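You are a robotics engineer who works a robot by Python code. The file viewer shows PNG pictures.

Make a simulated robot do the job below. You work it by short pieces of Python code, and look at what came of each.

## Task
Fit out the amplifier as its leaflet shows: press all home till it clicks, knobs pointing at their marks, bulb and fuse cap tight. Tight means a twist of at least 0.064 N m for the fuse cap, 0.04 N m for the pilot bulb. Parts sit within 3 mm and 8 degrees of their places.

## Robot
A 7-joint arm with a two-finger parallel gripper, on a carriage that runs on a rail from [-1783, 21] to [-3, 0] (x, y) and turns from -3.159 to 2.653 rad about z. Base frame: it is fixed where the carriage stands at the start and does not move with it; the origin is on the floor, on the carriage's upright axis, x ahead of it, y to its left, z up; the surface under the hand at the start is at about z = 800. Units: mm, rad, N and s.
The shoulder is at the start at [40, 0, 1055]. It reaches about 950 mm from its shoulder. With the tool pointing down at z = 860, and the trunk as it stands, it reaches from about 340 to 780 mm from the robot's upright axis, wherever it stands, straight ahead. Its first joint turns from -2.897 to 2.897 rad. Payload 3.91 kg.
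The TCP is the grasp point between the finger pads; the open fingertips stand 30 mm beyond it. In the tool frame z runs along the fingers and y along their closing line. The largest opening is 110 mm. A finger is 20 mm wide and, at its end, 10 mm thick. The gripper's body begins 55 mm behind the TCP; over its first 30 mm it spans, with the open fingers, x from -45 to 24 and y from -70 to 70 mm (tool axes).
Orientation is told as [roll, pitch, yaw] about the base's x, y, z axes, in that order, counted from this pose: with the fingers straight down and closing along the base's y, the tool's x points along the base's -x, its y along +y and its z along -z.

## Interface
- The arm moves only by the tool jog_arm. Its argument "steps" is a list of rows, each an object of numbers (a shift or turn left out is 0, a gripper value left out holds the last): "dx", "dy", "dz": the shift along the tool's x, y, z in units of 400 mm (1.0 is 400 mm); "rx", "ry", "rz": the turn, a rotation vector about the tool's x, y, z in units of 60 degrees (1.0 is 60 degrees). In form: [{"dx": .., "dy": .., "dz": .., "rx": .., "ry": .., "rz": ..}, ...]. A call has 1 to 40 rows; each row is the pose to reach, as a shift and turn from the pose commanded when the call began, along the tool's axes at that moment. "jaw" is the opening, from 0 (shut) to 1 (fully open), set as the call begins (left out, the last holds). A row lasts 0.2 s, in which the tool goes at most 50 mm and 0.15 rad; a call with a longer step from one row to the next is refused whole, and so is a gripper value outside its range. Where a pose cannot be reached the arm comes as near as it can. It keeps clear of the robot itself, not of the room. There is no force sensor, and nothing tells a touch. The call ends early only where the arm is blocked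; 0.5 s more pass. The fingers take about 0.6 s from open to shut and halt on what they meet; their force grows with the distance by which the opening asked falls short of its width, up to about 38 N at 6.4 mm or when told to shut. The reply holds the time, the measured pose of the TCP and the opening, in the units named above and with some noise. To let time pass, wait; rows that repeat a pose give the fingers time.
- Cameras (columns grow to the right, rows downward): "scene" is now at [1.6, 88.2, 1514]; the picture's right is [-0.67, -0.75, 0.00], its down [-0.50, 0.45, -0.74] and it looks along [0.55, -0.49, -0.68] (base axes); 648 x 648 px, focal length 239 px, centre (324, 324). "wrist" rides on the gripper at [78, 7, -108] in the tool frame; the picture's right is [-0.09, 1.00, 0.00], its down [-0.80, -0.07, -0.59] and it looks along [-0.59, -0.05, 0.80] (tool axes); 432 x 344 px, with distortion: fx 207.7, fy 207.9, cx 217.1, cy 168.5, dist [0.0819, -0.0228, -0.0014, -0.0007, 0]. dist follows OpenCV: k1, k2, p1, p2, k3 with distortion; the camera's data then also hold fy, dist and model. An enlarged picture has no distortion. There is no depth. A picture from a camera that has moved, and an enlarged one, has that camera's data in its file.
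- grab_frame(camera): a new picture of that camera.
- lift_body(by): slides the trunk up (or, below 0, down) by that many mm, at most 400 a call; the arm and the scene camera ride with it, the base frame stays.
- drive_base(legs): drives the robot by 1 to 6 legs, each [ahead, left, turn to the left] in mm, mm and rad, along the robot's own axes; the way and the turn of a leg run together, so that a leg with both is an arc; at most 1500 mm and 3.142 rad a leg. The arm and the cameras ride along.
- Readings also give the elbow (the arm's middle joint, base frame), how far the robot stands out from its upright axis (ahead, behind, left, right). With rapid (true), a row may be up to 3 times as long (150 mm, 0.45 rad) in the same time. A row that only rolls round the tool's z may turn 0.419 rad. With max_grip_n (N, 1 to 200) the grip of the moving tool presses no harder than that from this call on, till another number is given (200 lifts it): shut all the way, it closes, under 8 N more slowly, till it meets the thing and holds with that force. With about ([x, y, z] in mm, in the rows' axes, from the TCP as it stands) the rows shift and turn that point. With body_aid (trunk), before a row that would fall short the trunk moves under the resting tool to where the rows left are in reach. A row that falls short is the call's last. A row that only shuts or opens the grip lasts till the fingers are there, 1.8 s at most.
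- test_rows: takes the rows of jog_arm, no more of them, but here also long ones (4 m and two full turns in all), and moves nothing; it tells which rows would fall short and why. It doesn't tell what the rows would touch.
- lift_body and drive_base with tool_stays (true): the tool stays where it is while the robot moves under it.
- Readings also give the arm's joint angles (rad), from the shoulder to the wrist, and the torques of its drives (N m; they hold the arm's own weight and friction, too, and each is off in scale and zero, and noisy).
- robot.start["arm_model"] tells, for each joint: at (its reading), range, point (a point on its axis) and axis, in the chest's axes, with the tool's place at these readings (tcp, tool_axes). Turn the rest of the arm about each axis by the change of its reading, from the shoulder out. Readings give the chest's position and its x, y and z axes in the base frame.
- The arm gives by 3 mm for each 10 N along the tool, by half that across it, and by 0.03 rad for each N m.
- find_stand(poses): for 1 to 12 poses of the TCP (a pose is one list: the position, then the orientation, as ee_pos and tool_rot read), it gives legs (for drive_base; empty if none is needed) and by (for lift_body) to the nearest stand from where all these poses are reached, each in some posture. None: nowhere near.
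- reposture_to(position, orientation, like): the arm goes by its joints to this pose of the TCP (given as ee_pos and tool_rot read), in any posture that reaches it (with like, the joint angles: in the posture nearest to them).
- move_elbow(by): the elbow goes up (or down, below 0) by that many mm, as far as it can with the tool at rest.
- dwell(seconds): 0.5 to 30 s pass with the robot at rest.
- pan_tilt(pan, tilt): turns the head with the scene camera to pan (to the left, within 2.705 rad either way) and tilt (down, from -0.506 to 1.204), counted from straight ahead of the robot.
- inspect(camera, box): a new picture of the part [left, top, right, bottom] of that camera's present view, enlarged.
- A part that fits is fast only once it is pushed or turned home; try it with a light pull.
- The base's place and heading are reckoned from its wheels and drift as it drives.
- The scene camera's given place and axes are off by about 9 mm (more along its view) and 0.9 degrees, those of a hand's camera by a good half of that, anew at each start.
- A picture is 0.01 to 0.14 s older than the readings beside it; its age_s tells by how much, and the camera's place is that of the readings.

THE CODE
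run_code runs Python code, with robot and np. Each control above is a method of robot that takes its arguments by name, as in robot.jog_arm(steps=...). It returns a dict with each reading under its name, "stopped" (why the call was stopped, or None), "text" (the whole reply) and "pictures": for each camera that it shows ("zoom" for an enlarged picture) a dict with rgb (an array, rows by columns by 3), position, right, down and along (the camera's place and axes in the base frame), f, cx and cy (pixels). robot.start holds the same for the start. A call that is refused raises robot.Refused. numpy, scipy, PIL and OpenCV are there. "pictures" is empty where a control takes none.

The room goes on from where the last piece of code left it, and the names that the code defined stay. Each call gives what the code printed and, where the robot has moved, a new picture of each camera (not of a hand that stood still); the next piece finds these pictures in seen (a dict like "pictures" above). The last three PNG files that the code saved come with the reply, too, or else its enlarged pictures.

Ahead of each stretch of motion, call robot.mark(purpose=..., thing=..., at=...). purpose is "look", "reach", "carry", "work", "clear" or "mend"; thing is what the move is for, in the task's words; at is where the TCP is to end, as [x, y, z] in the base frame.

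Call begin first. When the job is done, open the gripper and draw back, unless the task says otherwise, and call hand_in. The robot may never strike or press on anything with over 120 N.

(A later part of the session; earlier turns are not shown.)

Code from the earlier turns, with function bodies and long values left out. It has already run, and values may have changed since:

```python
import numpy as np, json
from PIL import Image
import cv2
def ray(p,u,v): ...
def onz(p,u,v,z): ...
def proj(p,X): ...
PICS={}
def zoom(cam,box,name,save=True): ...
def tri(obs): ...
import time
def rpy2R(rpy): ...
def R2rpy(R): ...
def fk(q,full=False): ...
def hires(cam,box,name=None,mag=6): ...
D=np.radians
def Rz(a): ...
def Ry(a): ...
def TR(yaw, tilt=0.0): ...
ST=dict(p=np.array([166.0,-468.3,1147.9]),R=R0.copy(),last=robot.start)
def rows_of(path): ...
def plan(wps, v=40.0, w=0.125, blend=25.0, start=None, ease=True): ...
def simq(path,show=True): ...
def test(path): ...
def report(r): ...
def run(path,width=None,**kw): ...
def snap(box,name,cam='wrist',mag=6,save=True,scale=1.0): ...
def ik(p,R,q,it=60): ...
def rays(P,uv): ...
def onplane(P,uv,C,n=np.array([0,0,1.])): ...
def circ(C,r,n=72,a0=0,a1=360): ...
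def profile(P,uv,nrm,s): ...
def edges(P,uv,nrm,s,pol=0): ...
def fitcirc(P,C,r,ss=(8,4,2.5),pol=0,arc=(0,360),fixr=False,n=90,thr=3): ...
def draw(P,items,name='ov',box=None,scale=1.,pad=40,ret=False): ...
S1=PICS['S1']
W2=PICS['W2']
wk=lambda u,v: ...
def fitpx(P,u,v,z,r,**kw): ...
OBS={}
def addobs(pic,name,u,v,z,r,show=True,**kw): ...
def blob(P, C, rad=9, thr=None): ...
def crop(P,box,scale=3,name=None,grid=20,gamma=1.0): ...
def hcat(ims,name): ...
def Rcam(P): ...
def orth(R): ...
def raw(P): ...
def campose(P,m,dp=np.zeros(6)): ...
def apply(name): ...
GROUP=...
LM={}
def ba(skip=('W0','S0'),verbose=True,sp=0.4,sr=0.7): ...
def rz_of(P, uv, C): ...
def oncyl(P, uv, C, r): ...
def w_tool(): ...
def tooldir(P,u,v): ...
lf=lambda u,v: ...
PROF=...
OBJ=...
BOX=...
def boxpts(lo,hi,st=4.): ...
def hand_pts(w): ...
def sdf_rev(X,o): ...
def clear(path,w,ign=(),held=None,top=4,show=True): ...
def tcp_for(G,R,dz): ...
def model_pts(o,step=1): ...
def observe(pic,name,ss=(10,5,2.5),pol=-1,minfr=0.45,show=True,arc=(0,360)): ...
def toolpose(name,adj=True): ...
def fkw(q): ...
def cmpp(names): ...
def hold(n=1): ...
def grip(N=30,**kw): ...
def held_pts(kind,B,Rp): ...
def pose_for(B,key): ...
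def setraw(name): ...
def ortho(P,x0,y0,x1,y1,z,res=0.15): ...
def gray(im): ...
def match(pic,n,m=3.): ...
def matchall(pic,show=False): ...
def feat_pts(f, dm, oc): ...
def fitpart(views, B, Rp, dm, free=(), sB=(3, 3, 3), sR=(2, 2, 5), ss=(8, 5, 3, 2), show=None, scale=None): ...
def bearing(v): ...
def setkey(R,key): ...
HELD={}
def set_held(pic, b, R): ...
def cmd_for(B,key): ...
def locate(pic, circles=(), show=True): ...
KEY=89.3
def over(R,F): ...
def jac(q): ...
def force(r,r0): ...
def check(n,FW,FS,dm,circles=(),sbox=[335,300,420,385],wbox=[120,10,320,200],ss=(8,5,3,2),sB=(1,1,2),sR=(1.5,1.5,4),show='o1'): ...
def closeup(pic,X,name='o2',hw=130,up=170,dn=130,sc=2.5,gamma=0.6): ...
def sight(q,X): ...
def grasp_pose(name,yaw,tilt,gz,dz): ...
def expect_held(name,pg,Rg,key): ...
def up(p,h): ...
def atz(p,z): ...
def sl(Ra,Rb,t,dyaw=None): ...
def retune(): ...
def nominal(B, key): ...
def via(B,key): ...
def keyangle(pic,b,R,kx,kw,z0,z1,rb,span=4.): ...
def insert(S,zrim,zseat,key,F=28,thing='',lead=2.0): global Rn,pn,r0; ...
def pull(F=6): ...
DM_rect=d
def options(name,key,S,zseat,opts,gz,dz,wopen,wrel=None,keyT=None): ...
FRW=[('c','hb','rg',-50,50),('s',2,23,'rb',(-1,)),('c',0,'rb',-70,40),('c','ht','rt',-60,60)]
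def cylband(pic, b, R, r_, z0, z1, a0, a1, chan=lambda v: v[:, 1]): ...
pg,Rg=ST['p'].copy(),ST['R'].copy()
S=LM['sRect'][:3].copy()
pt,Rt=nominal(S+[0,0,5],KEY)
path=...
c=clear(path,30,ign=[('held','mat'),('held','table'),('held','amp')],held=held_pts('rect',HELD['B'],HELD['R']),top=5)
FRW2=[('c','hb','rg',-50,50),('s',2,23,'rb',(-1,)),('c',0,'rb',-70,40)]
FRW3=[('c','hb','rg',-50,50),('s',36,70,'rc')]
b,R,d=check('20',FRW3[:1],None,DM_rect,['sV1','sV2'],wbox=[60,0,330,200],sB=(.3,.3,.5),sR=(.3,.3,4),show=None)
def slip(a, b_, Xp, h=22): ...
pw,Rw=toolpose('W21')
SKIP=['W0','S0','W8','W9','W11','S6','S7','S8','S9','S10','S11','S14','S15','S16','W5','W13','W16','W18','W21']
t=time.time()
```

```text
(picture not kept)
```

```python
ZA=858.0;ZM=811.3
locate('W21',['sV1','sV2']);pw,Rw=toolpose('W21');print(pw)
r=pull(14)
snap([60,0,330,200],'W22',save=False);locate('W22',['sV1','sV2']);pw,Rw=toolpose('W22');print(pw);slip('W19','W22',[15,0,19])
Image.fromarray(np.zeros((8,8,3),np.uint8)).save('x.png')
```

```text
W21 8 marks, rms mm 0.02 dp [-0.08 -0.47 -0.38 -0.23 -0.23 -0.91] true-cmd [-1.01 -1.16 -0.05] [-0.04  0.21 -0.13]
[ 353.29 -438.5   941.16]
t 54.8 stopped None pos [ 354.2 -437.4  941. ] pos-cmd [-0.48 -0.15 -2.13] rot-cmd(deg) [-0.22  0.18 -0.21] width 28.9
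  q [-0.756, 0.789, -0.726, 1.604, 0.131, 1.098, 1.962] tau [-0.63, -23.03, -4.61, -7.78, -0.19, 0.29, -0.11]
  force on tool about [-1.5 -1.4 -4.8] dtau [-0.36 -2.72  0.05 -1.27  0.26  0.21 -0.07]
W22 8 marks, rms mm 0.02 dp [ 0.16 -0.66 -0.5  -0.54  0.    0.2 ] true-cmd [-1.45 -0.97 -2.03] [-0.25  0.21 -0.15]
[ 353.23 -438.22  941.1 ]
slip W19 W22 [0. 0.] ncc 0.99
at 55 s; pictures: scene, wrist, x.png
```

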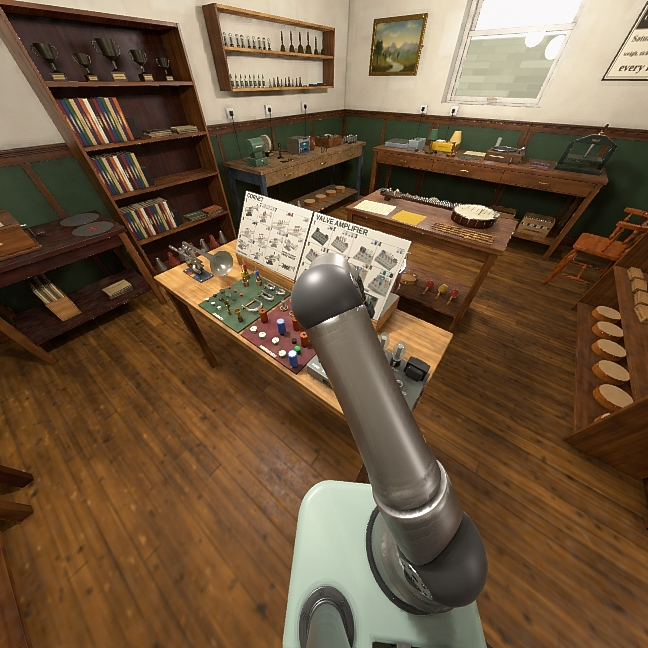

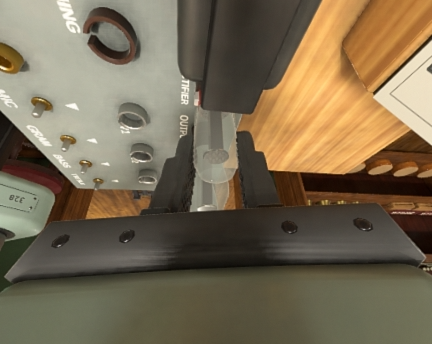

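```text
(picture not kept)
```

```python
for k in ['W0','S0']: apply(k)
OBJ['out1']=('out',288.9,-439.6,858.6);OBJ['out2']=('out',230.8,-438.8,858.6);OBJ['rect']=('rect',346.9,-440.3,858.6)
BOX['mat']=[(470,-556,800),(787,-233,ZM)];BOX['amp']=[(124,-468,800),(460,-251,ZA)]
zc=LM['cap1'][2]
for n,uv,z,r_ in [('cap2',(448,544),zc,12),('knob4',(371,541),LM['knob1'][2],13),('can1',(214,214),LM['can2'][2],14.8)]:
    addobs('S1',n,*wk(*uv),z,r_,pol=-1,ss=(4,3,2));LM[n]=np.r_[OBS[('S1',n)]['C'],OBS[('S1',n)]['r']]
GROUP['cap']=['cap1','cap2']
for n in ['cap1','cap2','can1','can2','can3','knob1','knob2','knob3','knob4']: OBJ[n]=(OBJ[n][0],LM[n][0],LM[n][1],ZM)
hcat([closeup('W2',OBJ['cap1'][1:4],None,hw=90,up=70,dn=90,sc=3.5,gamma=0.5),closeup('S1',OBJ['cap1'][1:4],None,hw=40,up=60,dn=30,sc=6,gamma=0.5),closeup('S1',OBJ['cap2'][1:4],None,hw=40,up=60,dn=30,sc=6,gamma=0.5)],'o1')
print(OBJ['cap1'],OBJ['cap2'],zc-ZM)
```

```text
S1 cap2 [ 517.1  -251.04  882.59] r 11.98 res 0.12 in 1.00
S1 knob4 [ 578.94 -258.8   827.89] r 13.01 res 0.10 in 1.00
S1 can1 [ 763.68 -345.25  869.29] r 14.83 res 0.13 in 0.90
('cap', np.float64(654.8986119319471), np.float64(-337.8173776466561), 811.3) ('cap', np.float64(517.0999025994859), np.float64(-251.0410715600796), 811.3) 71.2904345325071
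at 55 s; pictures: o1.png
```

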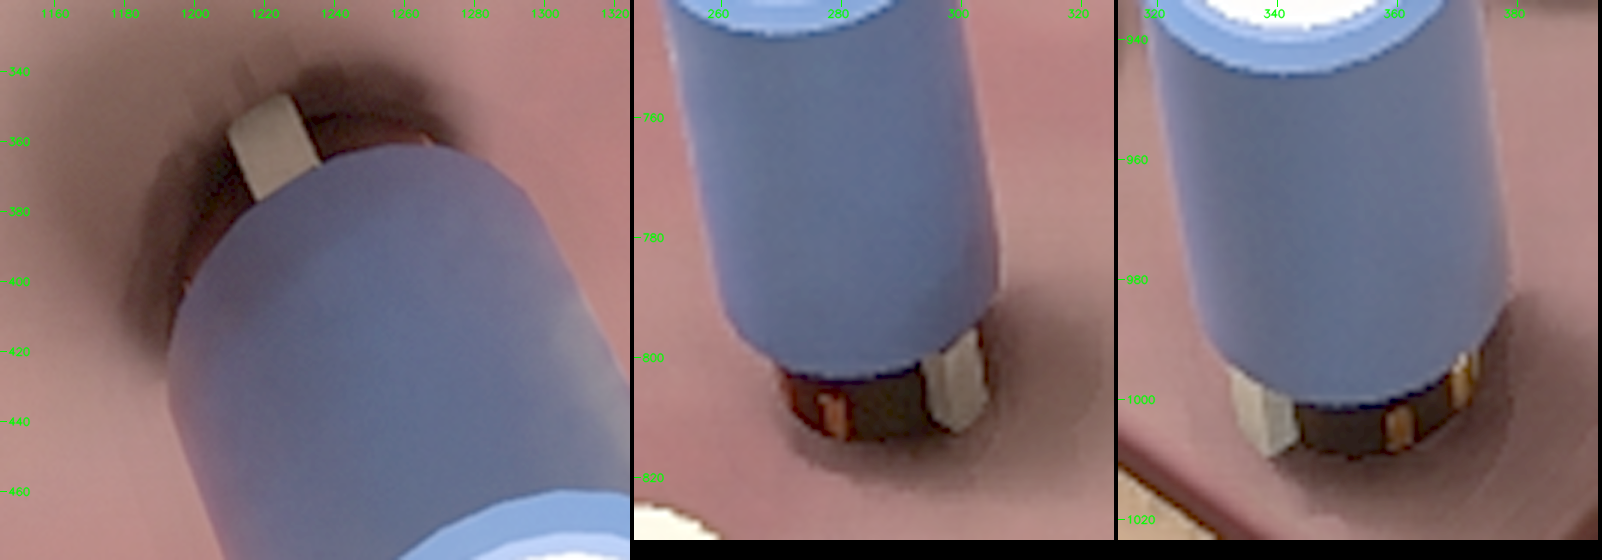

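```python
c1=np.array(OBJ['cap1'][1:4]);c2=np.array(OBJ['cap2'][1:4])
Xk=onplane(W2,[(1210,357),(1227,346)],c1+[0,0,0.5])-c1;print(Xk,bearing(Xk.mean(0)),np.linalg.norm(Xk.mean(0)[:2]))
print(oncyl(S1,[(279,809)],c1,11.1),oncyl(S1,[(360.5,1005),(371,997)],c2,11.1),oncyl(S1,[(336,1003)],c2,14))
DM_cap=dict(rb=11,z1=15,rc=15,rt=12,ht=zc-ZM,z2=69)
FC=[('c','ht','rt',0,355),('s',22,64,'rc'),('c','z1','rc',-60,60),('c',0,'rb',-35,35)]
b,R,d=fitpart({'W2':FC[:3],'S1':FC},c1,np.eye(3),DM_cap,free=['z1','rc','rb'],sB=(1,1,.01),sR=(.02,.02,1),ss=(12,8,5,3,2),show='o1');DM_cap=d
PROF['cap']=[(0,11),(d['z1'],11),(d['z1']+.1,15),(70,15),(71.3,12)]
options('cap1',178,LM['sCapB'],858.6,[(-2,10),(-20,10),(15,10)],56,17,46)
OBJ['tmp']=('cap',427.9,-370.3,858.6)
options('cap2',85,LM['sCapA'],858.6,[(-40,10),(-55,10),(-70,10)],56,17,46);del OBJ['tmp']
```

```text
[[-13.45  -2.75   0.5 ]
 [-13.7    2.36   0.5 ]] 180.82932334291763 13.58042453667867
[[112.54 816.33]] [[150.6  815.38]
 [192.77 815.25]] [[ 83.86 817.56]]
B [ 654.88 -337.8   811.3 ] +- [0.08 0.06 0.01] axis lean(deg x,y) [ 0. -0.] +- [0.02 0.02] key 0.0 +-1.0 {'z1': 15.59, 'rc': 15.27, 'rb': 11.29}  W2 med 0.23 in 0.98; S1 med 0.16 in 0.94;
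(-2, 10) -> yaw -91 err 0.000 margin 0.73 j4 1.11 q [-0.53  0.54 -0.19  1.83 -0.07  0.67  1.  ] sight 19 | pick [(12.4, 'f', 'can2'), (23.6, 'f', 'knob3')] | place [(28.3, 'f', 'trBb'), (36.9, 'f', 'sv2')]
(-20, 10) -> yaw -109 err 0.000 margin 0.77 j4 1.13 q [-0.62  0.57 -0.3   1.79 -0.01  0.74  1.26] sight 1 | pick [(13.3, 'f', 'can2'), (25.4, 'f', 'knob3')] | place [(20.6, 'f', 'trBb'), (31.1, 'f', 'trB')]
(15, 10) -> yaw -74 err 2.938 margin 0.00 j4 1.07 q [-1.25  1.57 -1.77  1.86  1.59  1.62  3.  ] sight 28 | pick [(16.7, 'f', 'can2'), (24.2, 'f', 'knob3')] | place [(19.2, 'f', 'trBb'), (32.2, 'f', 'trB')]
(-40, 10) -> yaw -36 err 0.000 margin 0.55 j4 1.85 q [-0.17  0.43  0.09  2.02 -0.03  0.52 -0.11] sight 26 | pick [(29.5, 'f', 'amp'), (33.9, 'f', 'jewel')] | place [(13.7, 'f', 'tmp'), (21.9, 'f', 'trBb')]
(-55, 10) -> yaw -51 err 0.000 margin 0.55 j4 1.83 q [-0.31  0.43 -0.04  2.02 -0.02  0.52  0.16] sight 24 | pick [(25.5, 'f', 'amp'), (32.8, 'f', 'knob4')] | place [(5.6, 'f', 'tmp'), (25.0, 'f', 'rect')]
(-70, 10) -> yaw -66 err 0.000 margin 0.56 j4 1.81 q [-0.43  0.44 -0.16  2.01 -0.01  0.54  0.43] sight 24 | pick [(23.6, 'f', 'amp'), (30.2, 'f', 'knob4')] | place [(0.0, 'f', 'tmp'), (31.1, 'f', 'rect')]
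at 55 s; pictures: o1.png
```

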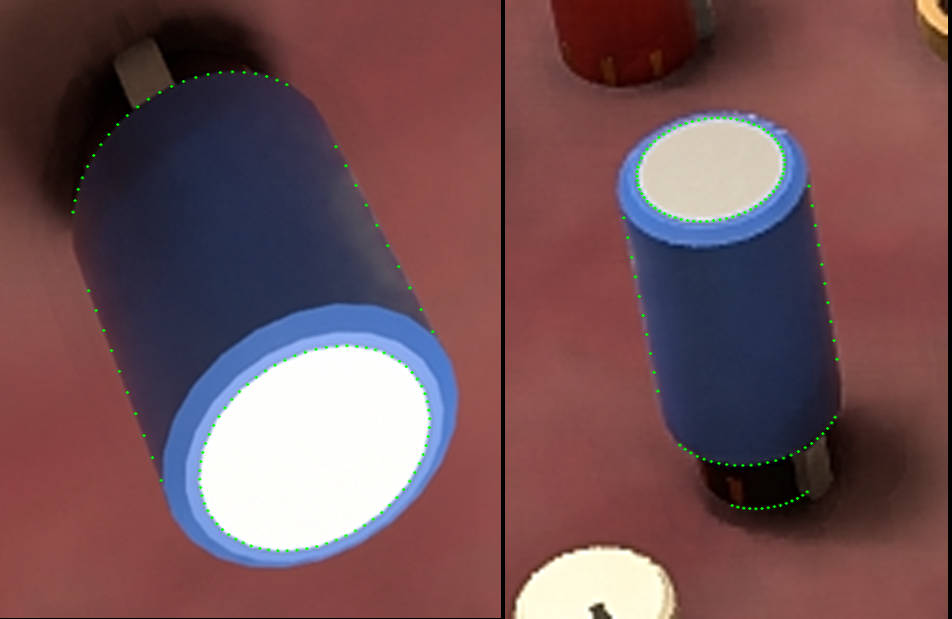

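```python
OFF=np.array([-0.4,-0.6,0.9])
def go_grasp(name,pg,Rg,width,thing,lift=62,zs=1010,mids=None,pre=45,minc=2.5,ign=(),first=None,nhold=1):
    p0,Rc=ST['p'].copy(),ST['R'].copy()
    if mids is None: mids=[(atz((p0+pg)/2,zs),sl(Rc,Rg,0.55))]
    path=hold(nhold)+plan((first or [(up(p0,lift),Rc,24)])+mids+[(up(pg,pre),Rg),(pg,Rg,18)],w=0.14)
    simq(path);t=robot.test_rows(steps=rows_of(path))['text'];print(t);c=clear(path,width,top=4,ign=ign)
    assert c[0][0][0]>=minc and t.startswith('every row')
    robot.mark(purpose='reach',thing=thing,at=[float(x) for x in pg])
    return run(path,width=width)
pg,Rg=grasp_pose('cap1',0,8,56,17)
r=go_grasp('cap1',pg,Rg,47,'smoothing capacitor',mids=[(np.array([480,-390,1000.]),TR(-85,15))],pre=50)
r=grip(30)
snap([70,0,350,215],'W23',save=False);locate('W23',['ringS1','ringD','ringE','ringO1','ringC','knob1','knob2','can2','can1'])
FCW=[('c','ht','rt',0,355),('s',20,36,'rc'),('c','z1','rc',-60,60)]
b,R,d=fitpart({'W23':FCW},OBJ['cap1'][1:4],Rz(D(181)),DM_cap,sB=(1,1,0.1),sR=(.5,.5,4),ss=(12,8,5,3,2),show='o1')
keyangle('W23',b,R,13.6,2.5,1.5,5,11);closeup('W23',b,'o2',hw=140,up=130,dn=100,sc=2.4);
```

```text
rows 30 q end [-0.46  1.01  0.17  1.07 -0.1   0.95 -0.41] max err 0.0000 margin [2.06 1.05 1.82 0.94 2.73 0.81 1.04]
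every row is in reach
clear [((6.5, 0), ('fingers', 'rect')), ((7.9, 26.5), ('fingers', 'cap1')), ((12.9, 29), ('fingers', 'can2')), ((19.0, 0), ('fingers', 'trB'))]
t 61.5 stopped None pos [ 652.5 -337.9  882.3] pos-cmd [-0.43 -0.68 -0.93] rot-cmd(deg) [-0.28 -0.02  0.02] width 46.7
  q [-0.459, 1.012, 0.183, 1.068, -0.119, 0.944, -0.407] tau [0.49, -25.58, 1.46, -8.22, -0.03, -0.16, 0.01]
t 62.5 stopped None pos [ 652.5 -338.1  882.2] pos-cmd [-0.43 -0.88 -1.03] rot-cmd(deg) [-0.17 -0.02  0.32] width 30.1
  q [-0.459, 1.012, 0.183, 1.066, -0.119, 0.946, -0.41] tau [0.06, -25.79, 1.22, -8.29, 0.05, -0.21, -0.03]
W23 5 marks, rms mm 0.05 dp [ 0.51  0.3   0.36  0.53  0.71 -0.91] true-cmd [-0.09 -0.95  0.43] [-0.23  0.03  0.22]
B [ 654.93 -338.88  811.25] +- [0.11 0.1  0.09] axis lean(deg x,y) [0.08 0.61] +- [0.1 0.1] key 181.0 +-4.0 {}  W23 med 0.47 in 0.88;
W23 edges -2.25 2.90 side -0.32 -> key 182.7 (by middle 183.0)
at 63 s; pictures: scene, wrist, o1.png, o2.png
```

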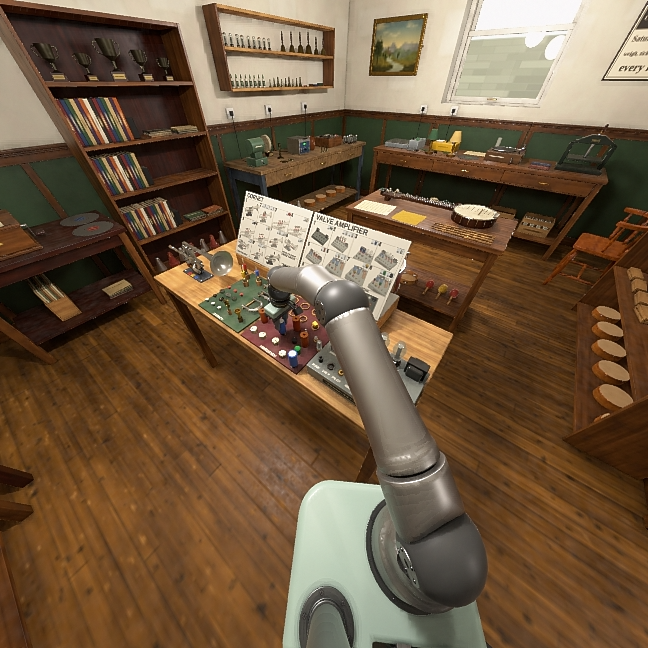

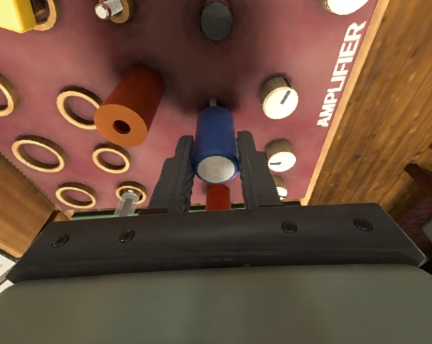

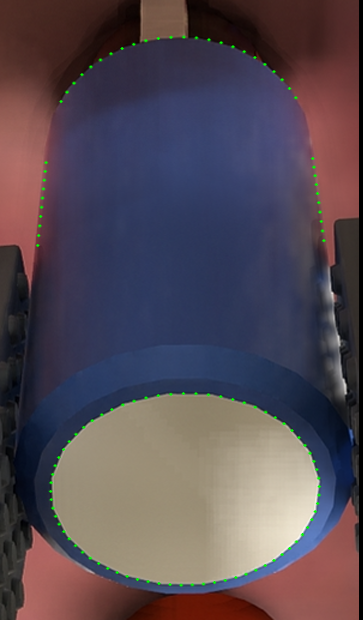

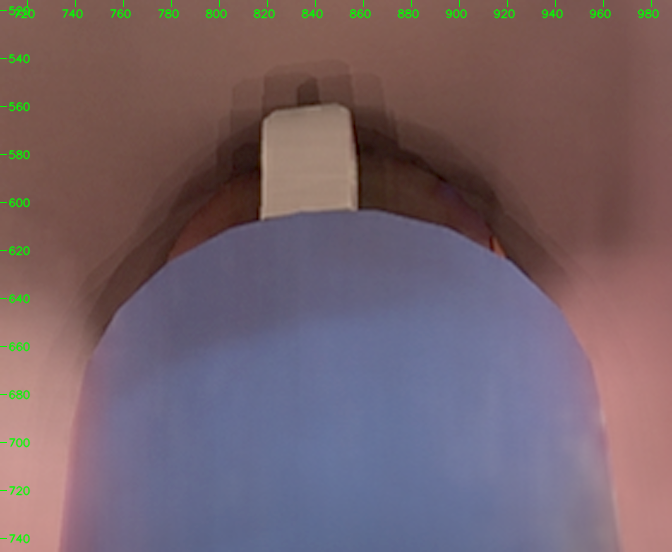

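```python
def carry(kind,S,zh,key0,key1,zs,thing,w,vias=None,minc=6,lift=22,turn=None,hover=5.):
    pg,Rg=ST['p'].copy(),ST['R'].copy();pw=pg+OFF+Rg@HELD['B']
    if turn is None: turn=(key1-key0+180)%360-180
    pt,Rt=nominal([S[0],S[1],zh+hover],key1);S=np.array(S[:3],float)
    if vias is None:
        u=(S-pw)*[1,1,0];L=np.linalg.norm(u);u/=L
        vias=[(atz(pw+u*8,zs-8),0.08),(atz(pw+u*L*0.5,zs+4),0.55),(atz(S-u*8,zs),0.97)]
    wps=[(up(pg,lift),Rg,20)]+[nominal(B,key0+turn*t) for B,t in vias]+[(up(pt,10),Rt,24),(pt,Rt,14)]
    path=plan(wps,w=0.14);simq(path);t=robot.test_rows(steps=rows_of(path))['text'];print(t)
    c=clear(path,w,ign=[('held','mat'),('held','table'),('held','amp')]+IGN,held=held_pts(kind,HELD['B'],HELD['R']),top=4)
    assert c[0][0][0]>=minc and t.startswith('every row')
    robot.mark(purpose='carry',thing=thing,at=[float(x) for x in pt])
    return run(path)
IGN=[]
set_held('W23',b,setkey(R,182.8));del OBJ['cap1']
S=LM['sCapB'][:3].copy()
r=carry('cap',S,S[2],182.8,KEY,900,'smoothing capacitor',31)
FCS=[('s',18,36,'rc'),('c','z1','rc',-70,70),('c',0,'rb',-70,70)]
b,R,d=check('24',FCW,FCS,DM_cap,['sCapA','sV1'],wbox=[70,0,350,215],sbox=[300,320,385,405],sB=(.3,.3,.3),sR=(.5,.5,4));print(b-S)
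keyangle('W24',b,R,13.6,2.5,1.5,5,11);closeup('W24',S,'o2',hw=140,up=150,dn=100,sc=2.4);
```

```text
rows 17 q end [-0.6   0.53 -0.29  1.81  0.05  0.73  0.93] max err 0.0001 margin [2.26 1.05 2.28 0.76 2.75 0.98 2.07]
every row is in reach
clear [((19.8, 0), ('fingers', 'can2')), ((24.0, 0), ('held', 'knob3')), ((25.3, 15.5), ('held', 'trBb')), ((28.2, 16), ('fingers', 'trBb'))]
t 66.3 stopped None pos [ 429.9 -368.7  944.8] pos-cmd [ 1.55 -1.21  0.74] rot-cmd(deg) [-0.15 -0.12 -0.04] width 30.1
  q [-0.616, 0.538, -0.314, 1.806, 0.068, 0.731, 0.916] tau [0.36, -18.8, -1.29, -7.4, -0.08, -0.3, -0.08]
W24 9 marks, rms mm 0.04 dp [ 0.35  0.45 -0.53  0.62  0.03 -0.67] true-cmd [ 1.07 -0.85  0.4 ] [-0.15 -0.08 -0.1 ]
S24 9 marks, rms mm 0.02 dp [-0.06  0.07  0.06 -0.01  0.02  0.07] 
expected [ 429.43 -370.71  872.04]
B [ 429.59 -370.72  871.98] +- [0.09 0.11 0.14] axis lean(deg x,y) [-0.2   0.14] +- [0.1  0.09] key 89.2 +-4.0 {}  W24 med 0.45 in 0.90; S24 med 0.37 in 0.80;
[ 1.72 -0.45  4.44]
W24 edges -2.65 2.60 side -0.44 -> key 89.6 (by middle 90.0)
at 66 s; pictures: scene, wrist, o1.png, o2.png
```

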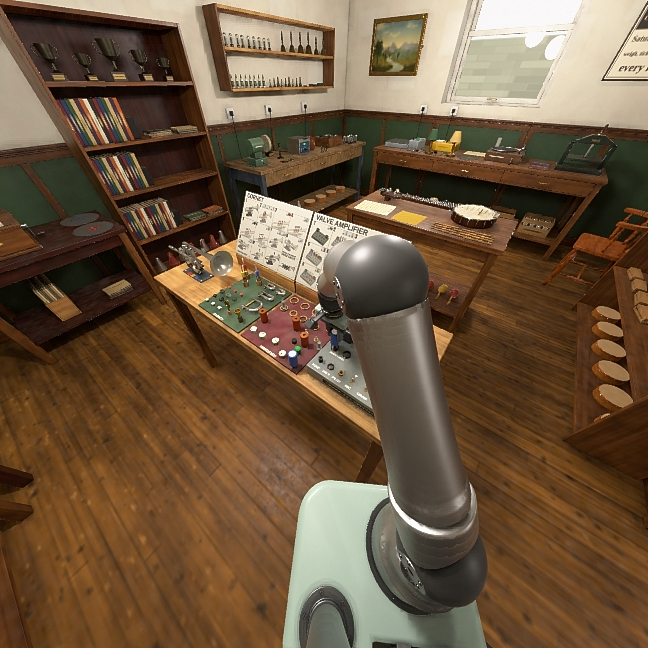

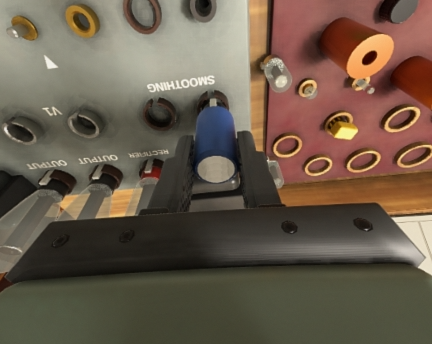

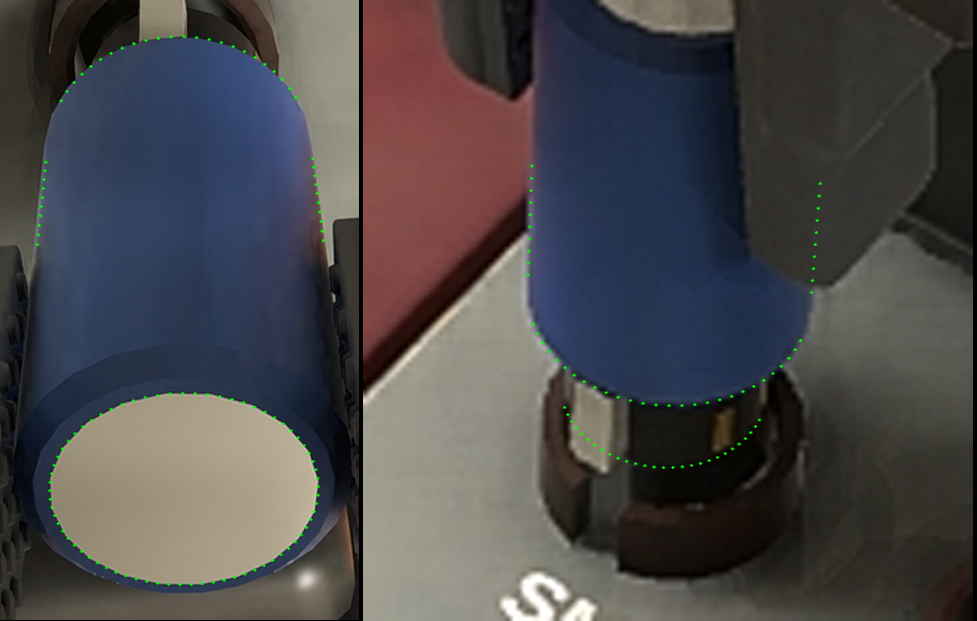

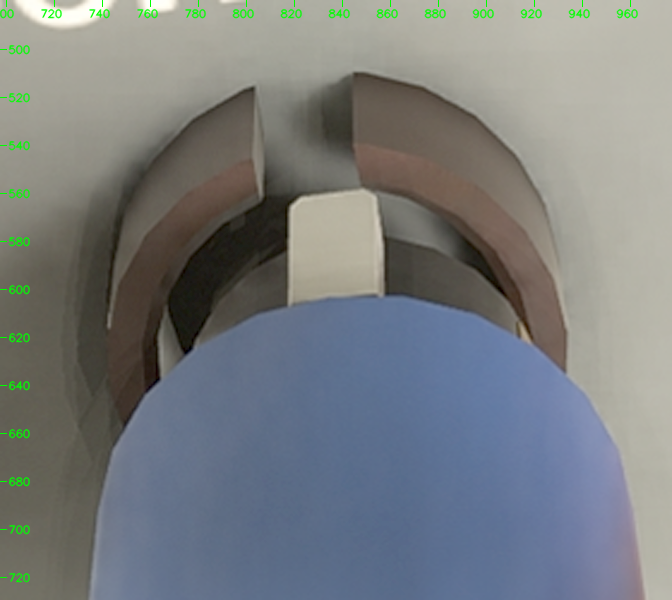

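```python
Xs=onplane(PICS['W24'],[(803,545),(845,539)],S)-S;print(Xs,bearing(Xs.mean(0)))
set_held('W24',b,setkey(R,89.7))
r=insert(S,S[2],858.6,KEY,28,'smoothing capacitor')
b,R,d=check('25',FCW,None,DM_cap,['sCapA','sV1'],wbox=[70,0,350,215],sB=(.3,.3,.5),sR=(.5,.5,4),show=None);print(b-S)
closeup('W25',S,'o2',hw=140,up=150,dn=100,sc=2.4);
```

```text
[[-2.8  14.08  0.  ]
 [ 3.28 14.03  0.  ]] 89.02771882962465
t 68.1 stopped None pos [ 427.3 -368.5  931.2] pos-cmd [ 0.43 -0.72  8.83] rot-cmd(deg) [-0.35 -0.31 -0.04] width 30.1
  q [-0.613, 0.562, -0.309, 1.815, 0.077, 0.702, 0.92] tau [0.81, -7.97, 0.18, -1.88, 0.4, -0.22, -0.05]
  force on tool about [-1.2  1.4 21.7] dtau [ 0.45 10.83  1.47  5.52  0.48  0.08  0.03]
W25 8 marks, rms mm 0.04 dp [ 0.25 -0.2   0.19  0.11 -0.07 -1.83] true-cmd [ 0.82 -0.62  8.43] [-0.25 -0.27 -0.17]
expected [ 427.84 -370.73  858.32]
B [ 427.91 -370.76  858.18] +- [0.12 0.12 0.17] axis lean(deg x,y) [-0.31 -0.01] +- [0.11 0.11] key 89.3 +-4.0 {}  W25 med 0.40 in 0.83;
[ 0.05 -0.49 -9.35]
at 68 s; pictures: scene, wrist, o2.png
```

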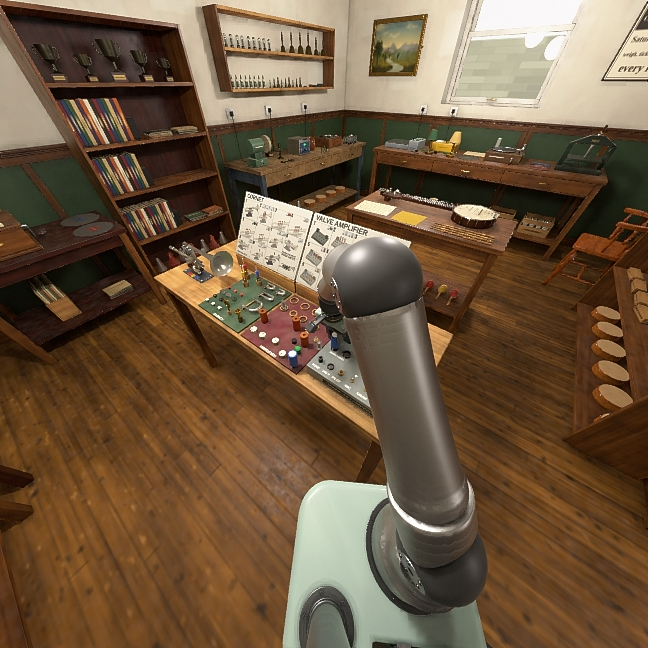

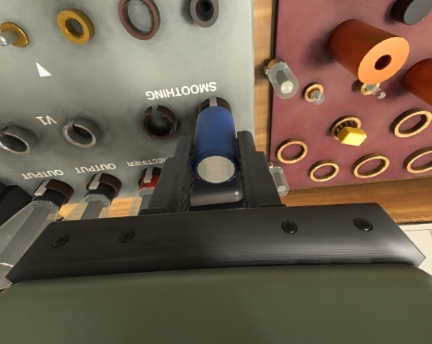

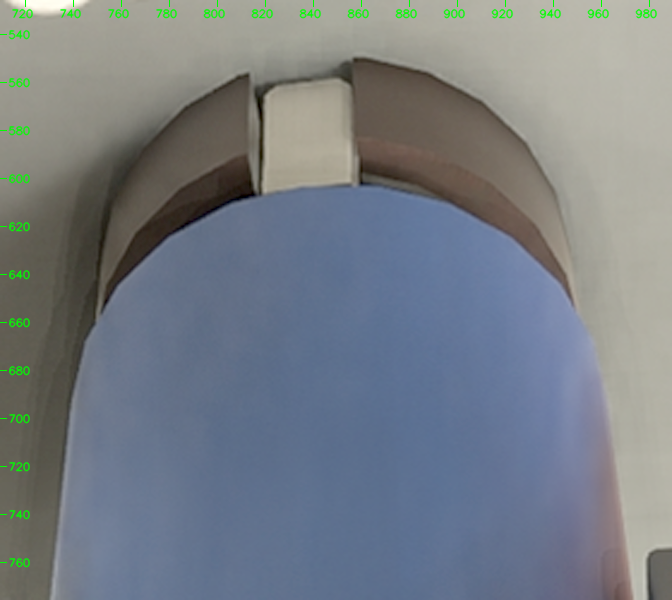

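```python
def pulltest(prev,n,F=11,circles=(),wbox=[70,0,350,215],Xp=None):
    pa,_=toolpose(prev);pull(F);snap(wbox,'W'+n,save=False);locate('W'+n,circles);pb,_=toolpose('W'+n)
    print('hand rose by',pb-pa)
    if Xp is not None: slip(prev,'W'+n,Xp)
    return pb[2]-pa[2]
dz=pulltest('W25','26',11,['sCapA','sV1'],Xp=[13.6,2.5,3]);assert dz<0.8
OBJ['cap1']=('cap',427.9,-370.4,858.3)
pg,Rg=grasp_pose('cap2',-45,8,56,17)
r=go_grasp('cap2',pg,Rg,45,'second smoothing capacitor',lift=42,mids=[(np.array([475,-310,985.]),TR(-65,8))],pre=50)
r=grip(30)
snap([70,0,370,215],'W27',save=False);locate('W27',['ringC','ringD','knob4','knob3','knob2','can3','can2','ringA'])
b,R,d=fitpart({'W27':FCW},OBJ['cap2'][1:4],Rz(D(82)),DM_cap,sB=(1,1,0.1),sR=(.5,.5,4),ss=(12,8,5,3,2),show='o1')
keyangle('W27',b,R,13.6,2.5,1.5,4,11);closeup('W27',b,'o2',hw=140,up=130,dn=100,sc=2.4);
```

```text
t 69.2 stopped None pos [ 427.3 -368.5  931.3] pos-cmd [ 0.4  -1.52 -2.66] rot-cmd(deg) [-0.23 -0.32 -0.04] width 30.1
  q [-0.613, 0.555, -0.311, 1.82, 0.075, 0.7, 0.922] tau [-0.13, -22.65, -1.55, -7.87, -0.15, 0.48, -0.08]
  force on tool about [ 3.2 -3.6 -8.6] dtau [-0.49 -3.85 -0.26 -0.47 -0.07  0.78  0.  ]
W26 8 marks, rms mm 0.05 dp [ 0.72  0.05 -0.46  0.34 -0.14 -0.8 ] true-cmd [ 0.72 -1.33 -2.86] [-0.25 -0.33 -0.16]
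hand rose by [-0.07  0.08  0.29]
slip W25 W26 [0. 0.] ncc 0.99
rows 14 q end [-0.68  0.63 -0.06  1.82 -0.03  0.56  0.42] max err 0.0001 margin [2.19 1.43 2.25 0.74 2.79 1.21 2.08]
every row is in reach
clear [((6.3, 0), ('fingers', 'cap1')), ((6.8, 13), ('fingers', 'cap2')), ((27.8, 0.5), ('fingers', 'trBb')), ((28.1, 13), ('fingers', 'amp'))]
t 72.7 stopped None pos [ 515.3 -249.5  883.6] pos-cmd [-0.53 -0.73  0.37] rot-cmd(deg) [-0.02 -0.18  0.1 ] width 45.0
  q [-0.667, 0.63, -0.054, 1.822, -0.04, 0.559, 0.428] tau [0.09, -20.34, -0.12, -6.25, -0.05, -0.23, -0.03]
t 73.5 stopped None pos [ 515.3 -249.5  883.7] pos-cmd [-0.53 -0.73  0.47] rot-cmd(deg) [-0.02 -0.18  0.1 ] width 29.7
  q [-0.667, 0.63, -0.054, 1.822, -0.04, 0.559, 0.428] tau [0.02, -19.89, -0.2, -6.59, -0.06, -0.28, -0.07]
W27 no landmarks
B [ 516.94 -250.71  811.24] +- [0.1 0.1 0.1] axis lean(deg x,y) [-0.2   0.03] +- [0.1 0.1] key 82.0 +-4.0 {}  W27 med 0.89 in 0.59;
W27 edges -3.10 2.65 side 4.09 -> key 79.5 (by middle 72.4)
at 74 s; pictures: scene, wrist, o1.png, o2.png
```

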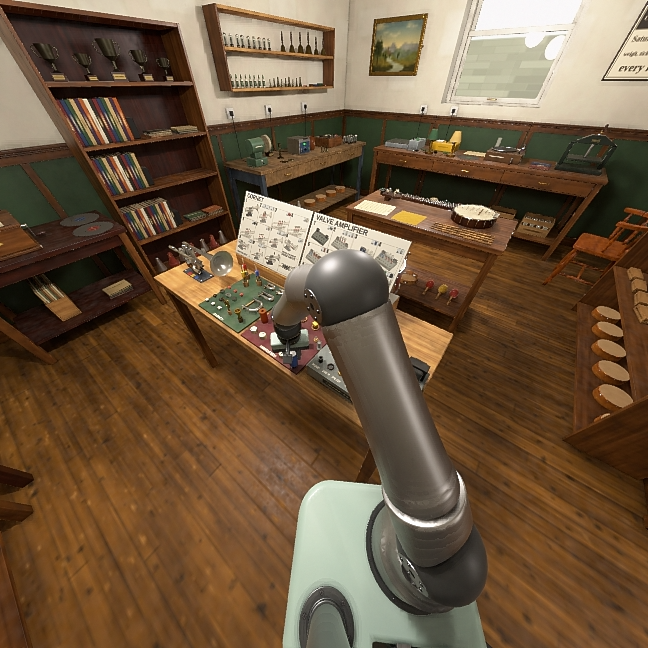

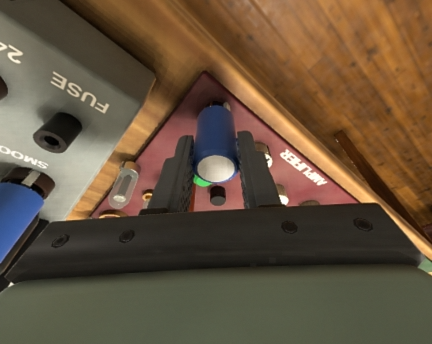

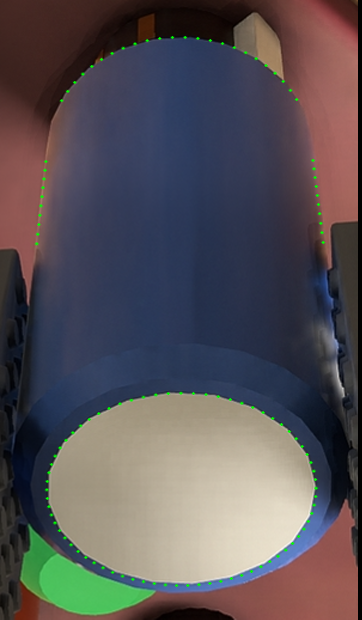

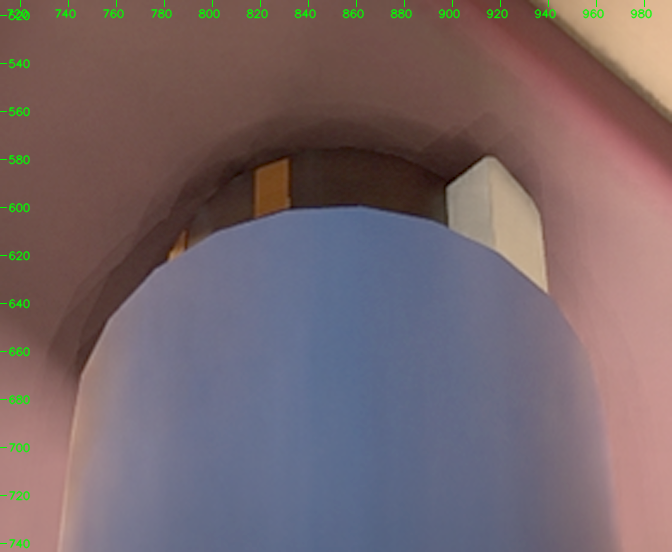

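```python
b,R,d=fitpart({'W27':FCW},b,Rz(D(82)),DM_cap,sB=(1,1,0.7),sR=(.5,.5,4))
k=cylband('W27',b,R,11.1,1.5,4,138,165)[2]-70;print(k,oncyl(PICS['W27'],[(916.5,600),(938,620)],b,13.85))
set_held('W27',b,setkey(R,k));del OBJ['cap2']
S=LM['sCapA'][:3].copy();OBJ['holder']=('holder',433.5,-296.5,ZA);PROF['holder']=[(0,7.5),(24,7.5)]
r=carry('cap',S,S[2],k,KEY,903,'second smoothing capacitor',31,vias=[([512,-253,893],0.1),([400,-305,903],0.7),([377,-355,893],1)])
b,R,d=check('28',FCW,FCS,DM_cap,['sV1'],wbox=[70,0,350,215],sbox=[300,320,385,405],sB=(.5,.5,.5),sR=(.5,.5,4));print(b-S)
print(cylband('W28',b,R,11.1,1.5,4,145,175)[2]-70);keyangle('S28',b,R,13.6,2.5,1.5,8,11)
```

```text
B [ 517.18 -250.9   810.47] +- [0.1  0.11 0.17] axis lean(deg x,y) [-0.07 -0.2 ] +- [0.1 0.1] key 82.0 +-4.0 {}  W27 med 0.31 in 0.96;
80.49999999999929 [[ 90.15 817.49]
 [ 69.1  815.92]]
rows 11 q end [-0.27  0.41 -0.02  1.99  0.04  0.6  -0.17] max err 0.0001 margin [2.19 1.44 2.51 0.54 2.82 1.31 2.57]
every row is in reach
clear [((14.0, 10), ('fingers', 'cap1')), ((16.1, 4.5), ('held', 'holder')), ((19.7, 10), ('held', 'cap1')), ((23.6, 10), ('fingers', 'trBb'))]
t 76.1 stopped None pos [ 375.2 -368.5  945. ] pos-cmd [-1.31 -0.76  0.43] rot-cmd(deg) [-0.27 -0.18 -0.2 ] width 29.7
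  q [-0.265, 0.414, -0.012, 1.991, 0.037, 0.59, -0.155] tau [-0.46, -16.99, -0.15, -6.8, -0.08, -0.39, -0.01]
W28 8 marks, rms mm 0.02 dp [ 0.92 -0.51  0.32 -0.07 -0.49  0.66] true-cmd [ 0.44 -0.61 -0.08] [-0.21 -0.23 -0.19]
S28 22 marks, rms mm 0.02 dp [-0.14  0.05  0.09  0.06 -0.09  0.05] 
expected [ 378.97 -369.93  871.57]
B [ 378.95 -370.02  871.53] +- [0.1  0.12 0.16] axis lean(deg x,y) [-0.19  0.25] +- [0.1 0.1] key 89.1 +-4.0 {}  W28 med 0.37 in 0.87; S28 med 0.41 in 0.75;
[ 1.1  -0.36  3.99]
88.59999999999923
S28 edges -2.70 2.40 side 1.61 -> key 88.2 (by middle 85.1)
at 76 s; pictures: scene, wrist, o1.png
```

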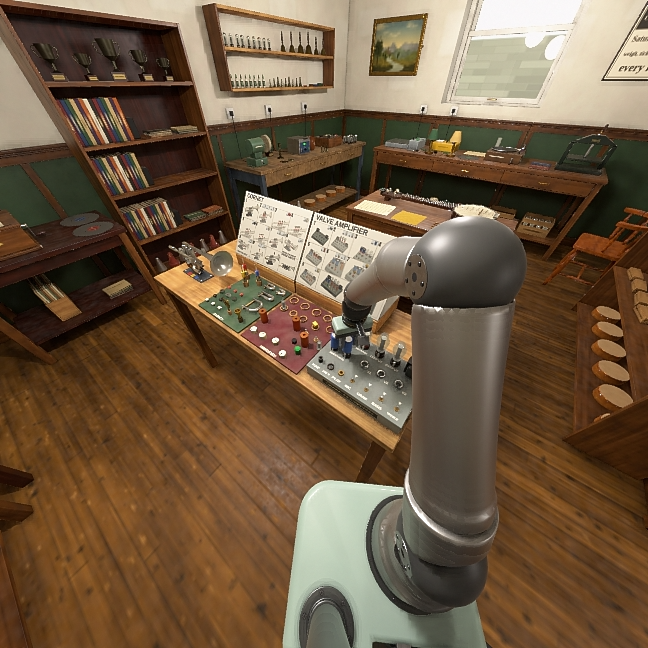

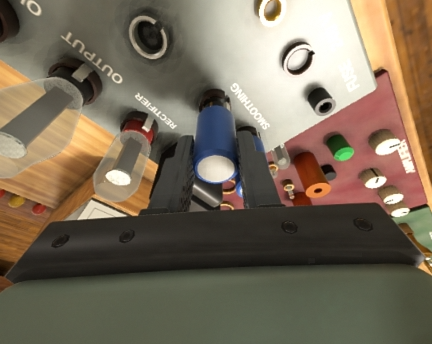

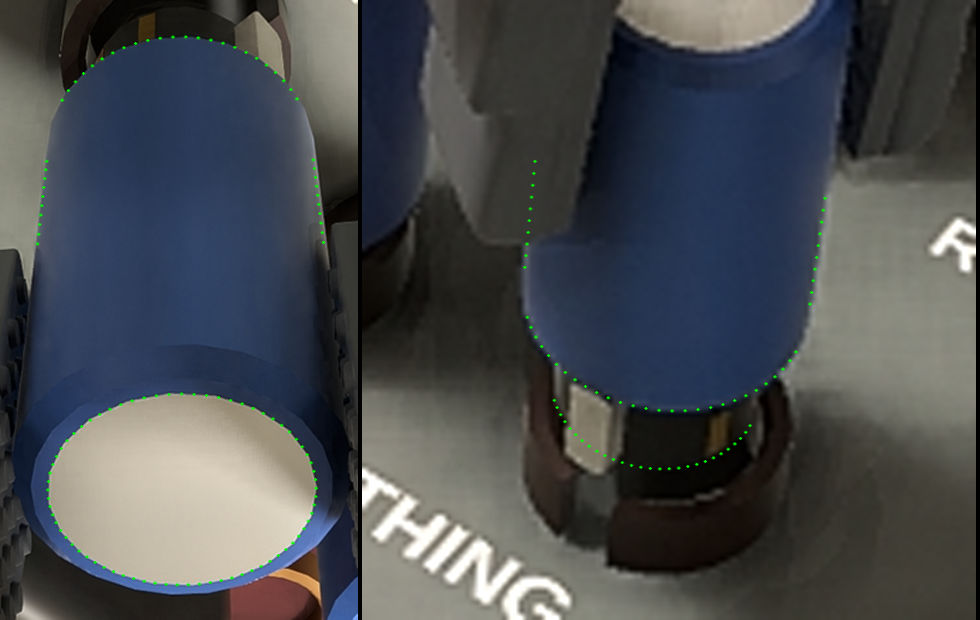

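```python
set_held('W28',b,setkey(R,88.6))
r=insert(S,S[2],858.3,KEY,28,'second smoothing capacitor')
b,R,d=check('29',FCW,None,DM_cap,['sV1'],wbox=[70,0,350,215],sB=(.3,.3,.5),sR=(.5,.5,4),show=None);print(b-S)
assert b[2]<858.9
dz=pulltest('W29','30',10,['sV1'],Xp=[13.6,2.5,3])
OBJ['cap2']=('cap',377.9,-369.7,858.3)
sv2=np.array([485.4,-357.2,ZM]);sv3=np.array([491.8,-491.7,ZM]);sv1=np.r_[LM['ringS1'][:2],ZM]
hcat([closeup('W24',sv2+[0,0,15],None,hw=140,up=140,dn=160,sc=2),closeup('W27',sv2+[0,0,15],None,hw=130,up=140,dn=160,sc=2),closeup('W2',sv3+[0,0,15],None,hw=90,up=90,dn=120,sc=3)],'o1')
hcat([closeup('W12',sv3+[0,0,15],None,hw=140,up=140,dn=160,sc=2),closeup('S1',sv2+[0,0,15],None,hw=40,up=60,dn=40,sc=6),closeup('W17',sv1+[0,0,15],None,hw=140,up=140,dn=160,sc=2)],'o2')
```

```text
t 78.0 stopped None pos [ 375.4 -367.3  931.6] pos-cmd [-0.69  0.76  8.56] rot-cmd(deg) [-0.12 -0.1   0.16] width 29.7
  q [-0.255, 0.443, -0.003, 1.991, 0.038, 0.569, -0.176] tau [0.41, -8.13, 0.14, -2.12, -0.02, -0.11, -0.08]
  force on tool about [-0.7  1.1 18.4] dtau [ 0.87  8.86  0.29  4.68  0.06  0.28 -0.07]
W29 7 marks, rms mm 0.01 dp [ 0.35 -0.38 -0.16 -0.23 -0.23 -0.55] true-cmd [ 0.14 -0.65  8.15] [-0.13 -0.1   0.1 ]
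expected [ 377.85 -369.94  858.2 ]
B [ 377.94 -369.95  858.23] +- [0.1  0.12 0.17] axis lean(deg x,y) [ 0.05 -0.06] +- [0.1 0.1] key 89.6 +-4.0 {}  W29 med 0.33 in 0.88;
[ 0.09 -0.29 -9.31]
t 78.9 stopped None pos [ 375.5 -367.5  931.6] pos-cmd [ 0.04  0.1  -2.73] rot-cmd(deg) [ 0.01 -0.12  0.17] width 29.7
  q [-0.253, 0.44, -0.002, 1.993, 0.038, 0.572, -0.178] tau [-0.12, -19.34, -0.46, -7.55, -0.13, -0.14, -0.04]
  force on tool about [ 1.8 -0.8 -5.4] dtau [ 0.34 -2.35 -0.31 -0.75 -0.05  0.25 -0.03]
W30 7 marks, rms mm 0.02 dp [ 0.87 -0.71 -0.24  0.07 -0.82 -1.02] true-cmd [ 0.78 -1.26 -3.14] [ 0.   -0.09  0.1 ]
hand rose by [ 0.01 -0.15  0.  ]
slip W29 W30 [0. 0.] ncc 1.00
at 79 s; pictures: scene, wrist, o1.png
```

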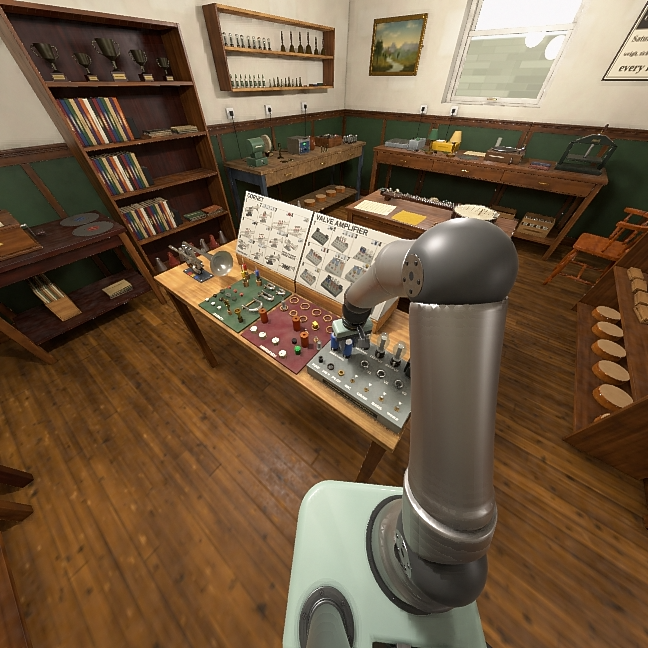

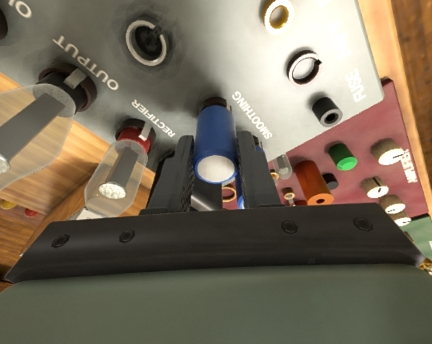

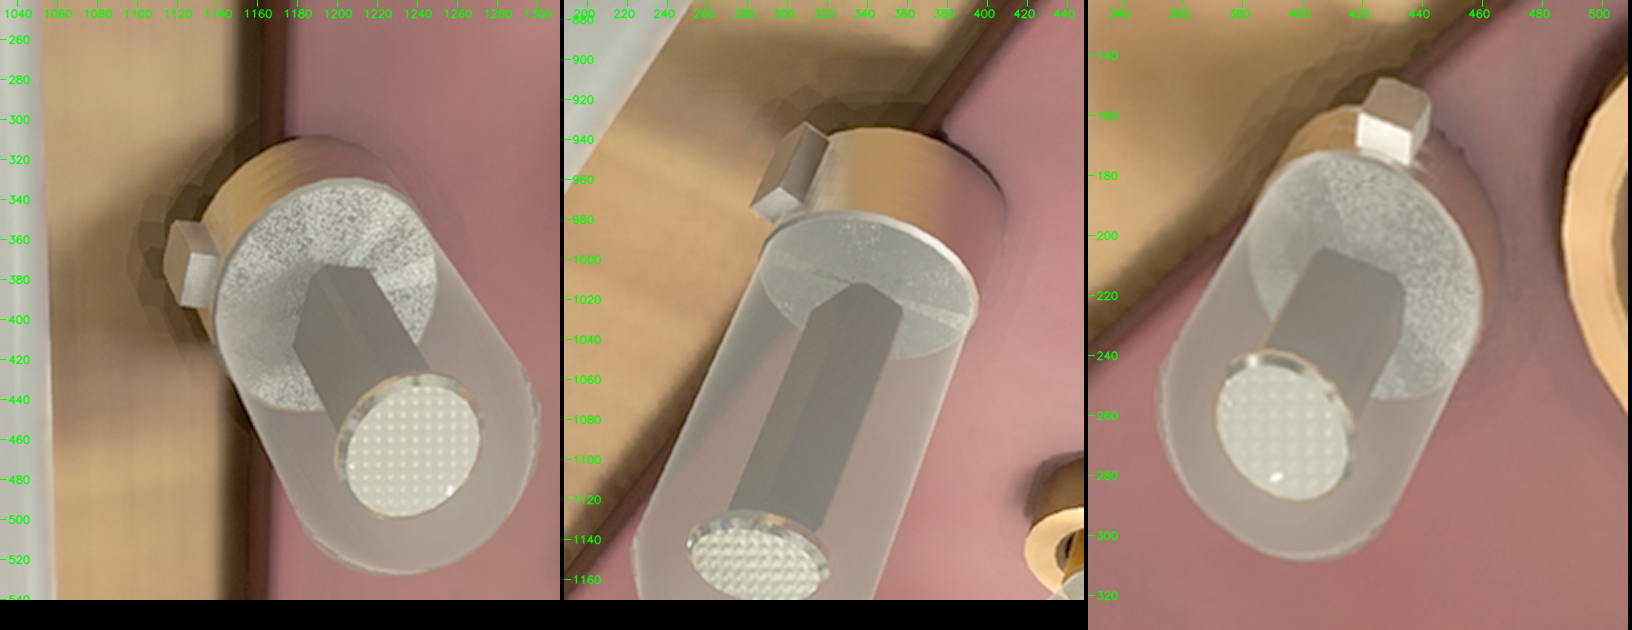

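```python
DM_sv=dict(rb=9.5,hb=12.5,rg=8.9,zm=41,rm=5.4)
FV=[('c','hb','rg',0,355),('c','zm','rm',90,270),('s',18,38,'rg')]
X,_=tri([(PICS['W24'],1195,388),(PICS['W27'],342,1014)]);X2,_=tri([(PICS['W24'],1237,466),(PICS['W27'],285,1152)]);print(X,X2)
DM_sv['hb']=X[2]-ZM;DM_sv['zm']=X2[2]-ZM
b,R,d=fitpart({'W24':FV,'W25':FV,'S1':FV[1:]},[X[0],X[1],ZM],np.eye(3),DM_sv,free=['hb','rg','zm','rm'],sB=(2,2,.01),sR=(.1,.1,1),ss=(10,6,3,2),show='o1');DM_sv=d;sv2=b
b,R,d=fitpart({'W2':FV,'S1':FV[1:]},sv3,np.eye(3),DM_sv,sB=(3,3,.01),sR=(.1,.1,1),ss=(14,10,6,3,2));sv3=b
b,R,d=fitpart({'W2':FV,'W3':FV,'W17':FV,'S1':FV},sv1,np.eye(3),DM_sv,sB=(2,2,2),sR=(.1,.1,1),ss=(10,6,3,2),show='o2');sv1=b
for nm,pic,B,uvs in [('sv2','W24',sv2,[(1127,368),(1122,392),(1138,368),(1135,393)]),('sv3','W2',sv3,[(418.5,160),(437,166),(418.5,171),(436,176)]),('sv1','W3',sv1,[(1399,324),(1424,316),(1399,337),(1424,330)])]:
    for z in (9,10):
        Xk=onplane(PICS[pic],uvs,B+[0,0,z])-B;print(nm,z,np.linalg.norm(Xk[:,:2],axis=1),bearing(Xk[:2].mean(0)),bearing(Xk[2:].mean(0)),np.linalg.norm(Xk[0]-Xk[1]))
```

```text
[ 489.75 -360.48  821.97] [ 489.63 -361.07  852.52]
B [ 489.96 -361.09  811.3 ] +- [0.13 0.22 0.01] axis lean(deg x,y) [0.01 0.01] +- [0.09 0.08] key 360.0 +-1.0 {'hb': 10.35, 'rg': 9.18, 'zm': 41.45, 'rm': 4.87}  W24 med 0.48 in 0.79; W25 med 0.35 in 0.77; S1 med 0.16 in 1.00;
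B [ 492.96 -493.98  811.3 ] +- [0.07 0.09 0.01] axis lean(deg x,y) [ 0.02 -0.03] +- [0.1  0.09] key 0.0 +-1.0 {}  W2 med 0.28 in 0.69; S1 med 0.30 in 0.80;
B [ 751.03 -448.8   812.11] +- [0.1  0.06 0.11] axis lean(deg x,y) [-0.01  0.02] +- [0.09 0.09] key 360.0 +-1.0 {}  W2 med 0.52 in 0.70; W3 med 0.55 in 0.61; W17 med 0.84 in 0.45; S1 med 0.55 in 0.67;
sv2 9 [11.99 11.83 10.23  9.62] 164.91561102771342 164.08916753059952 3.8375983383289727
sv2 10 [12.3  12.03 10.56  9.83] 163.4147906097415 162.31242288876234 3.8199916833369802
sv3 9 [12.03 12.35  9.58 10.09] 125.21199409725355 124.23669202381636 4.3638500982148685
sv3 10 [12.39 12.76  9.95 10.51] 124.51550078018971 123.41772732788043 4.351379906360684
sv1 9 [12.57 12.47 10.15  9.85] 160.07045328350623 160.548405727872 4.004126681302068
sv1 10 [13.35 13.19 10.95 10.57] 160.9137188654093 161.55755985260748 3.9838572671796855
at 79 s; pictures: o1.png, o2.png
```

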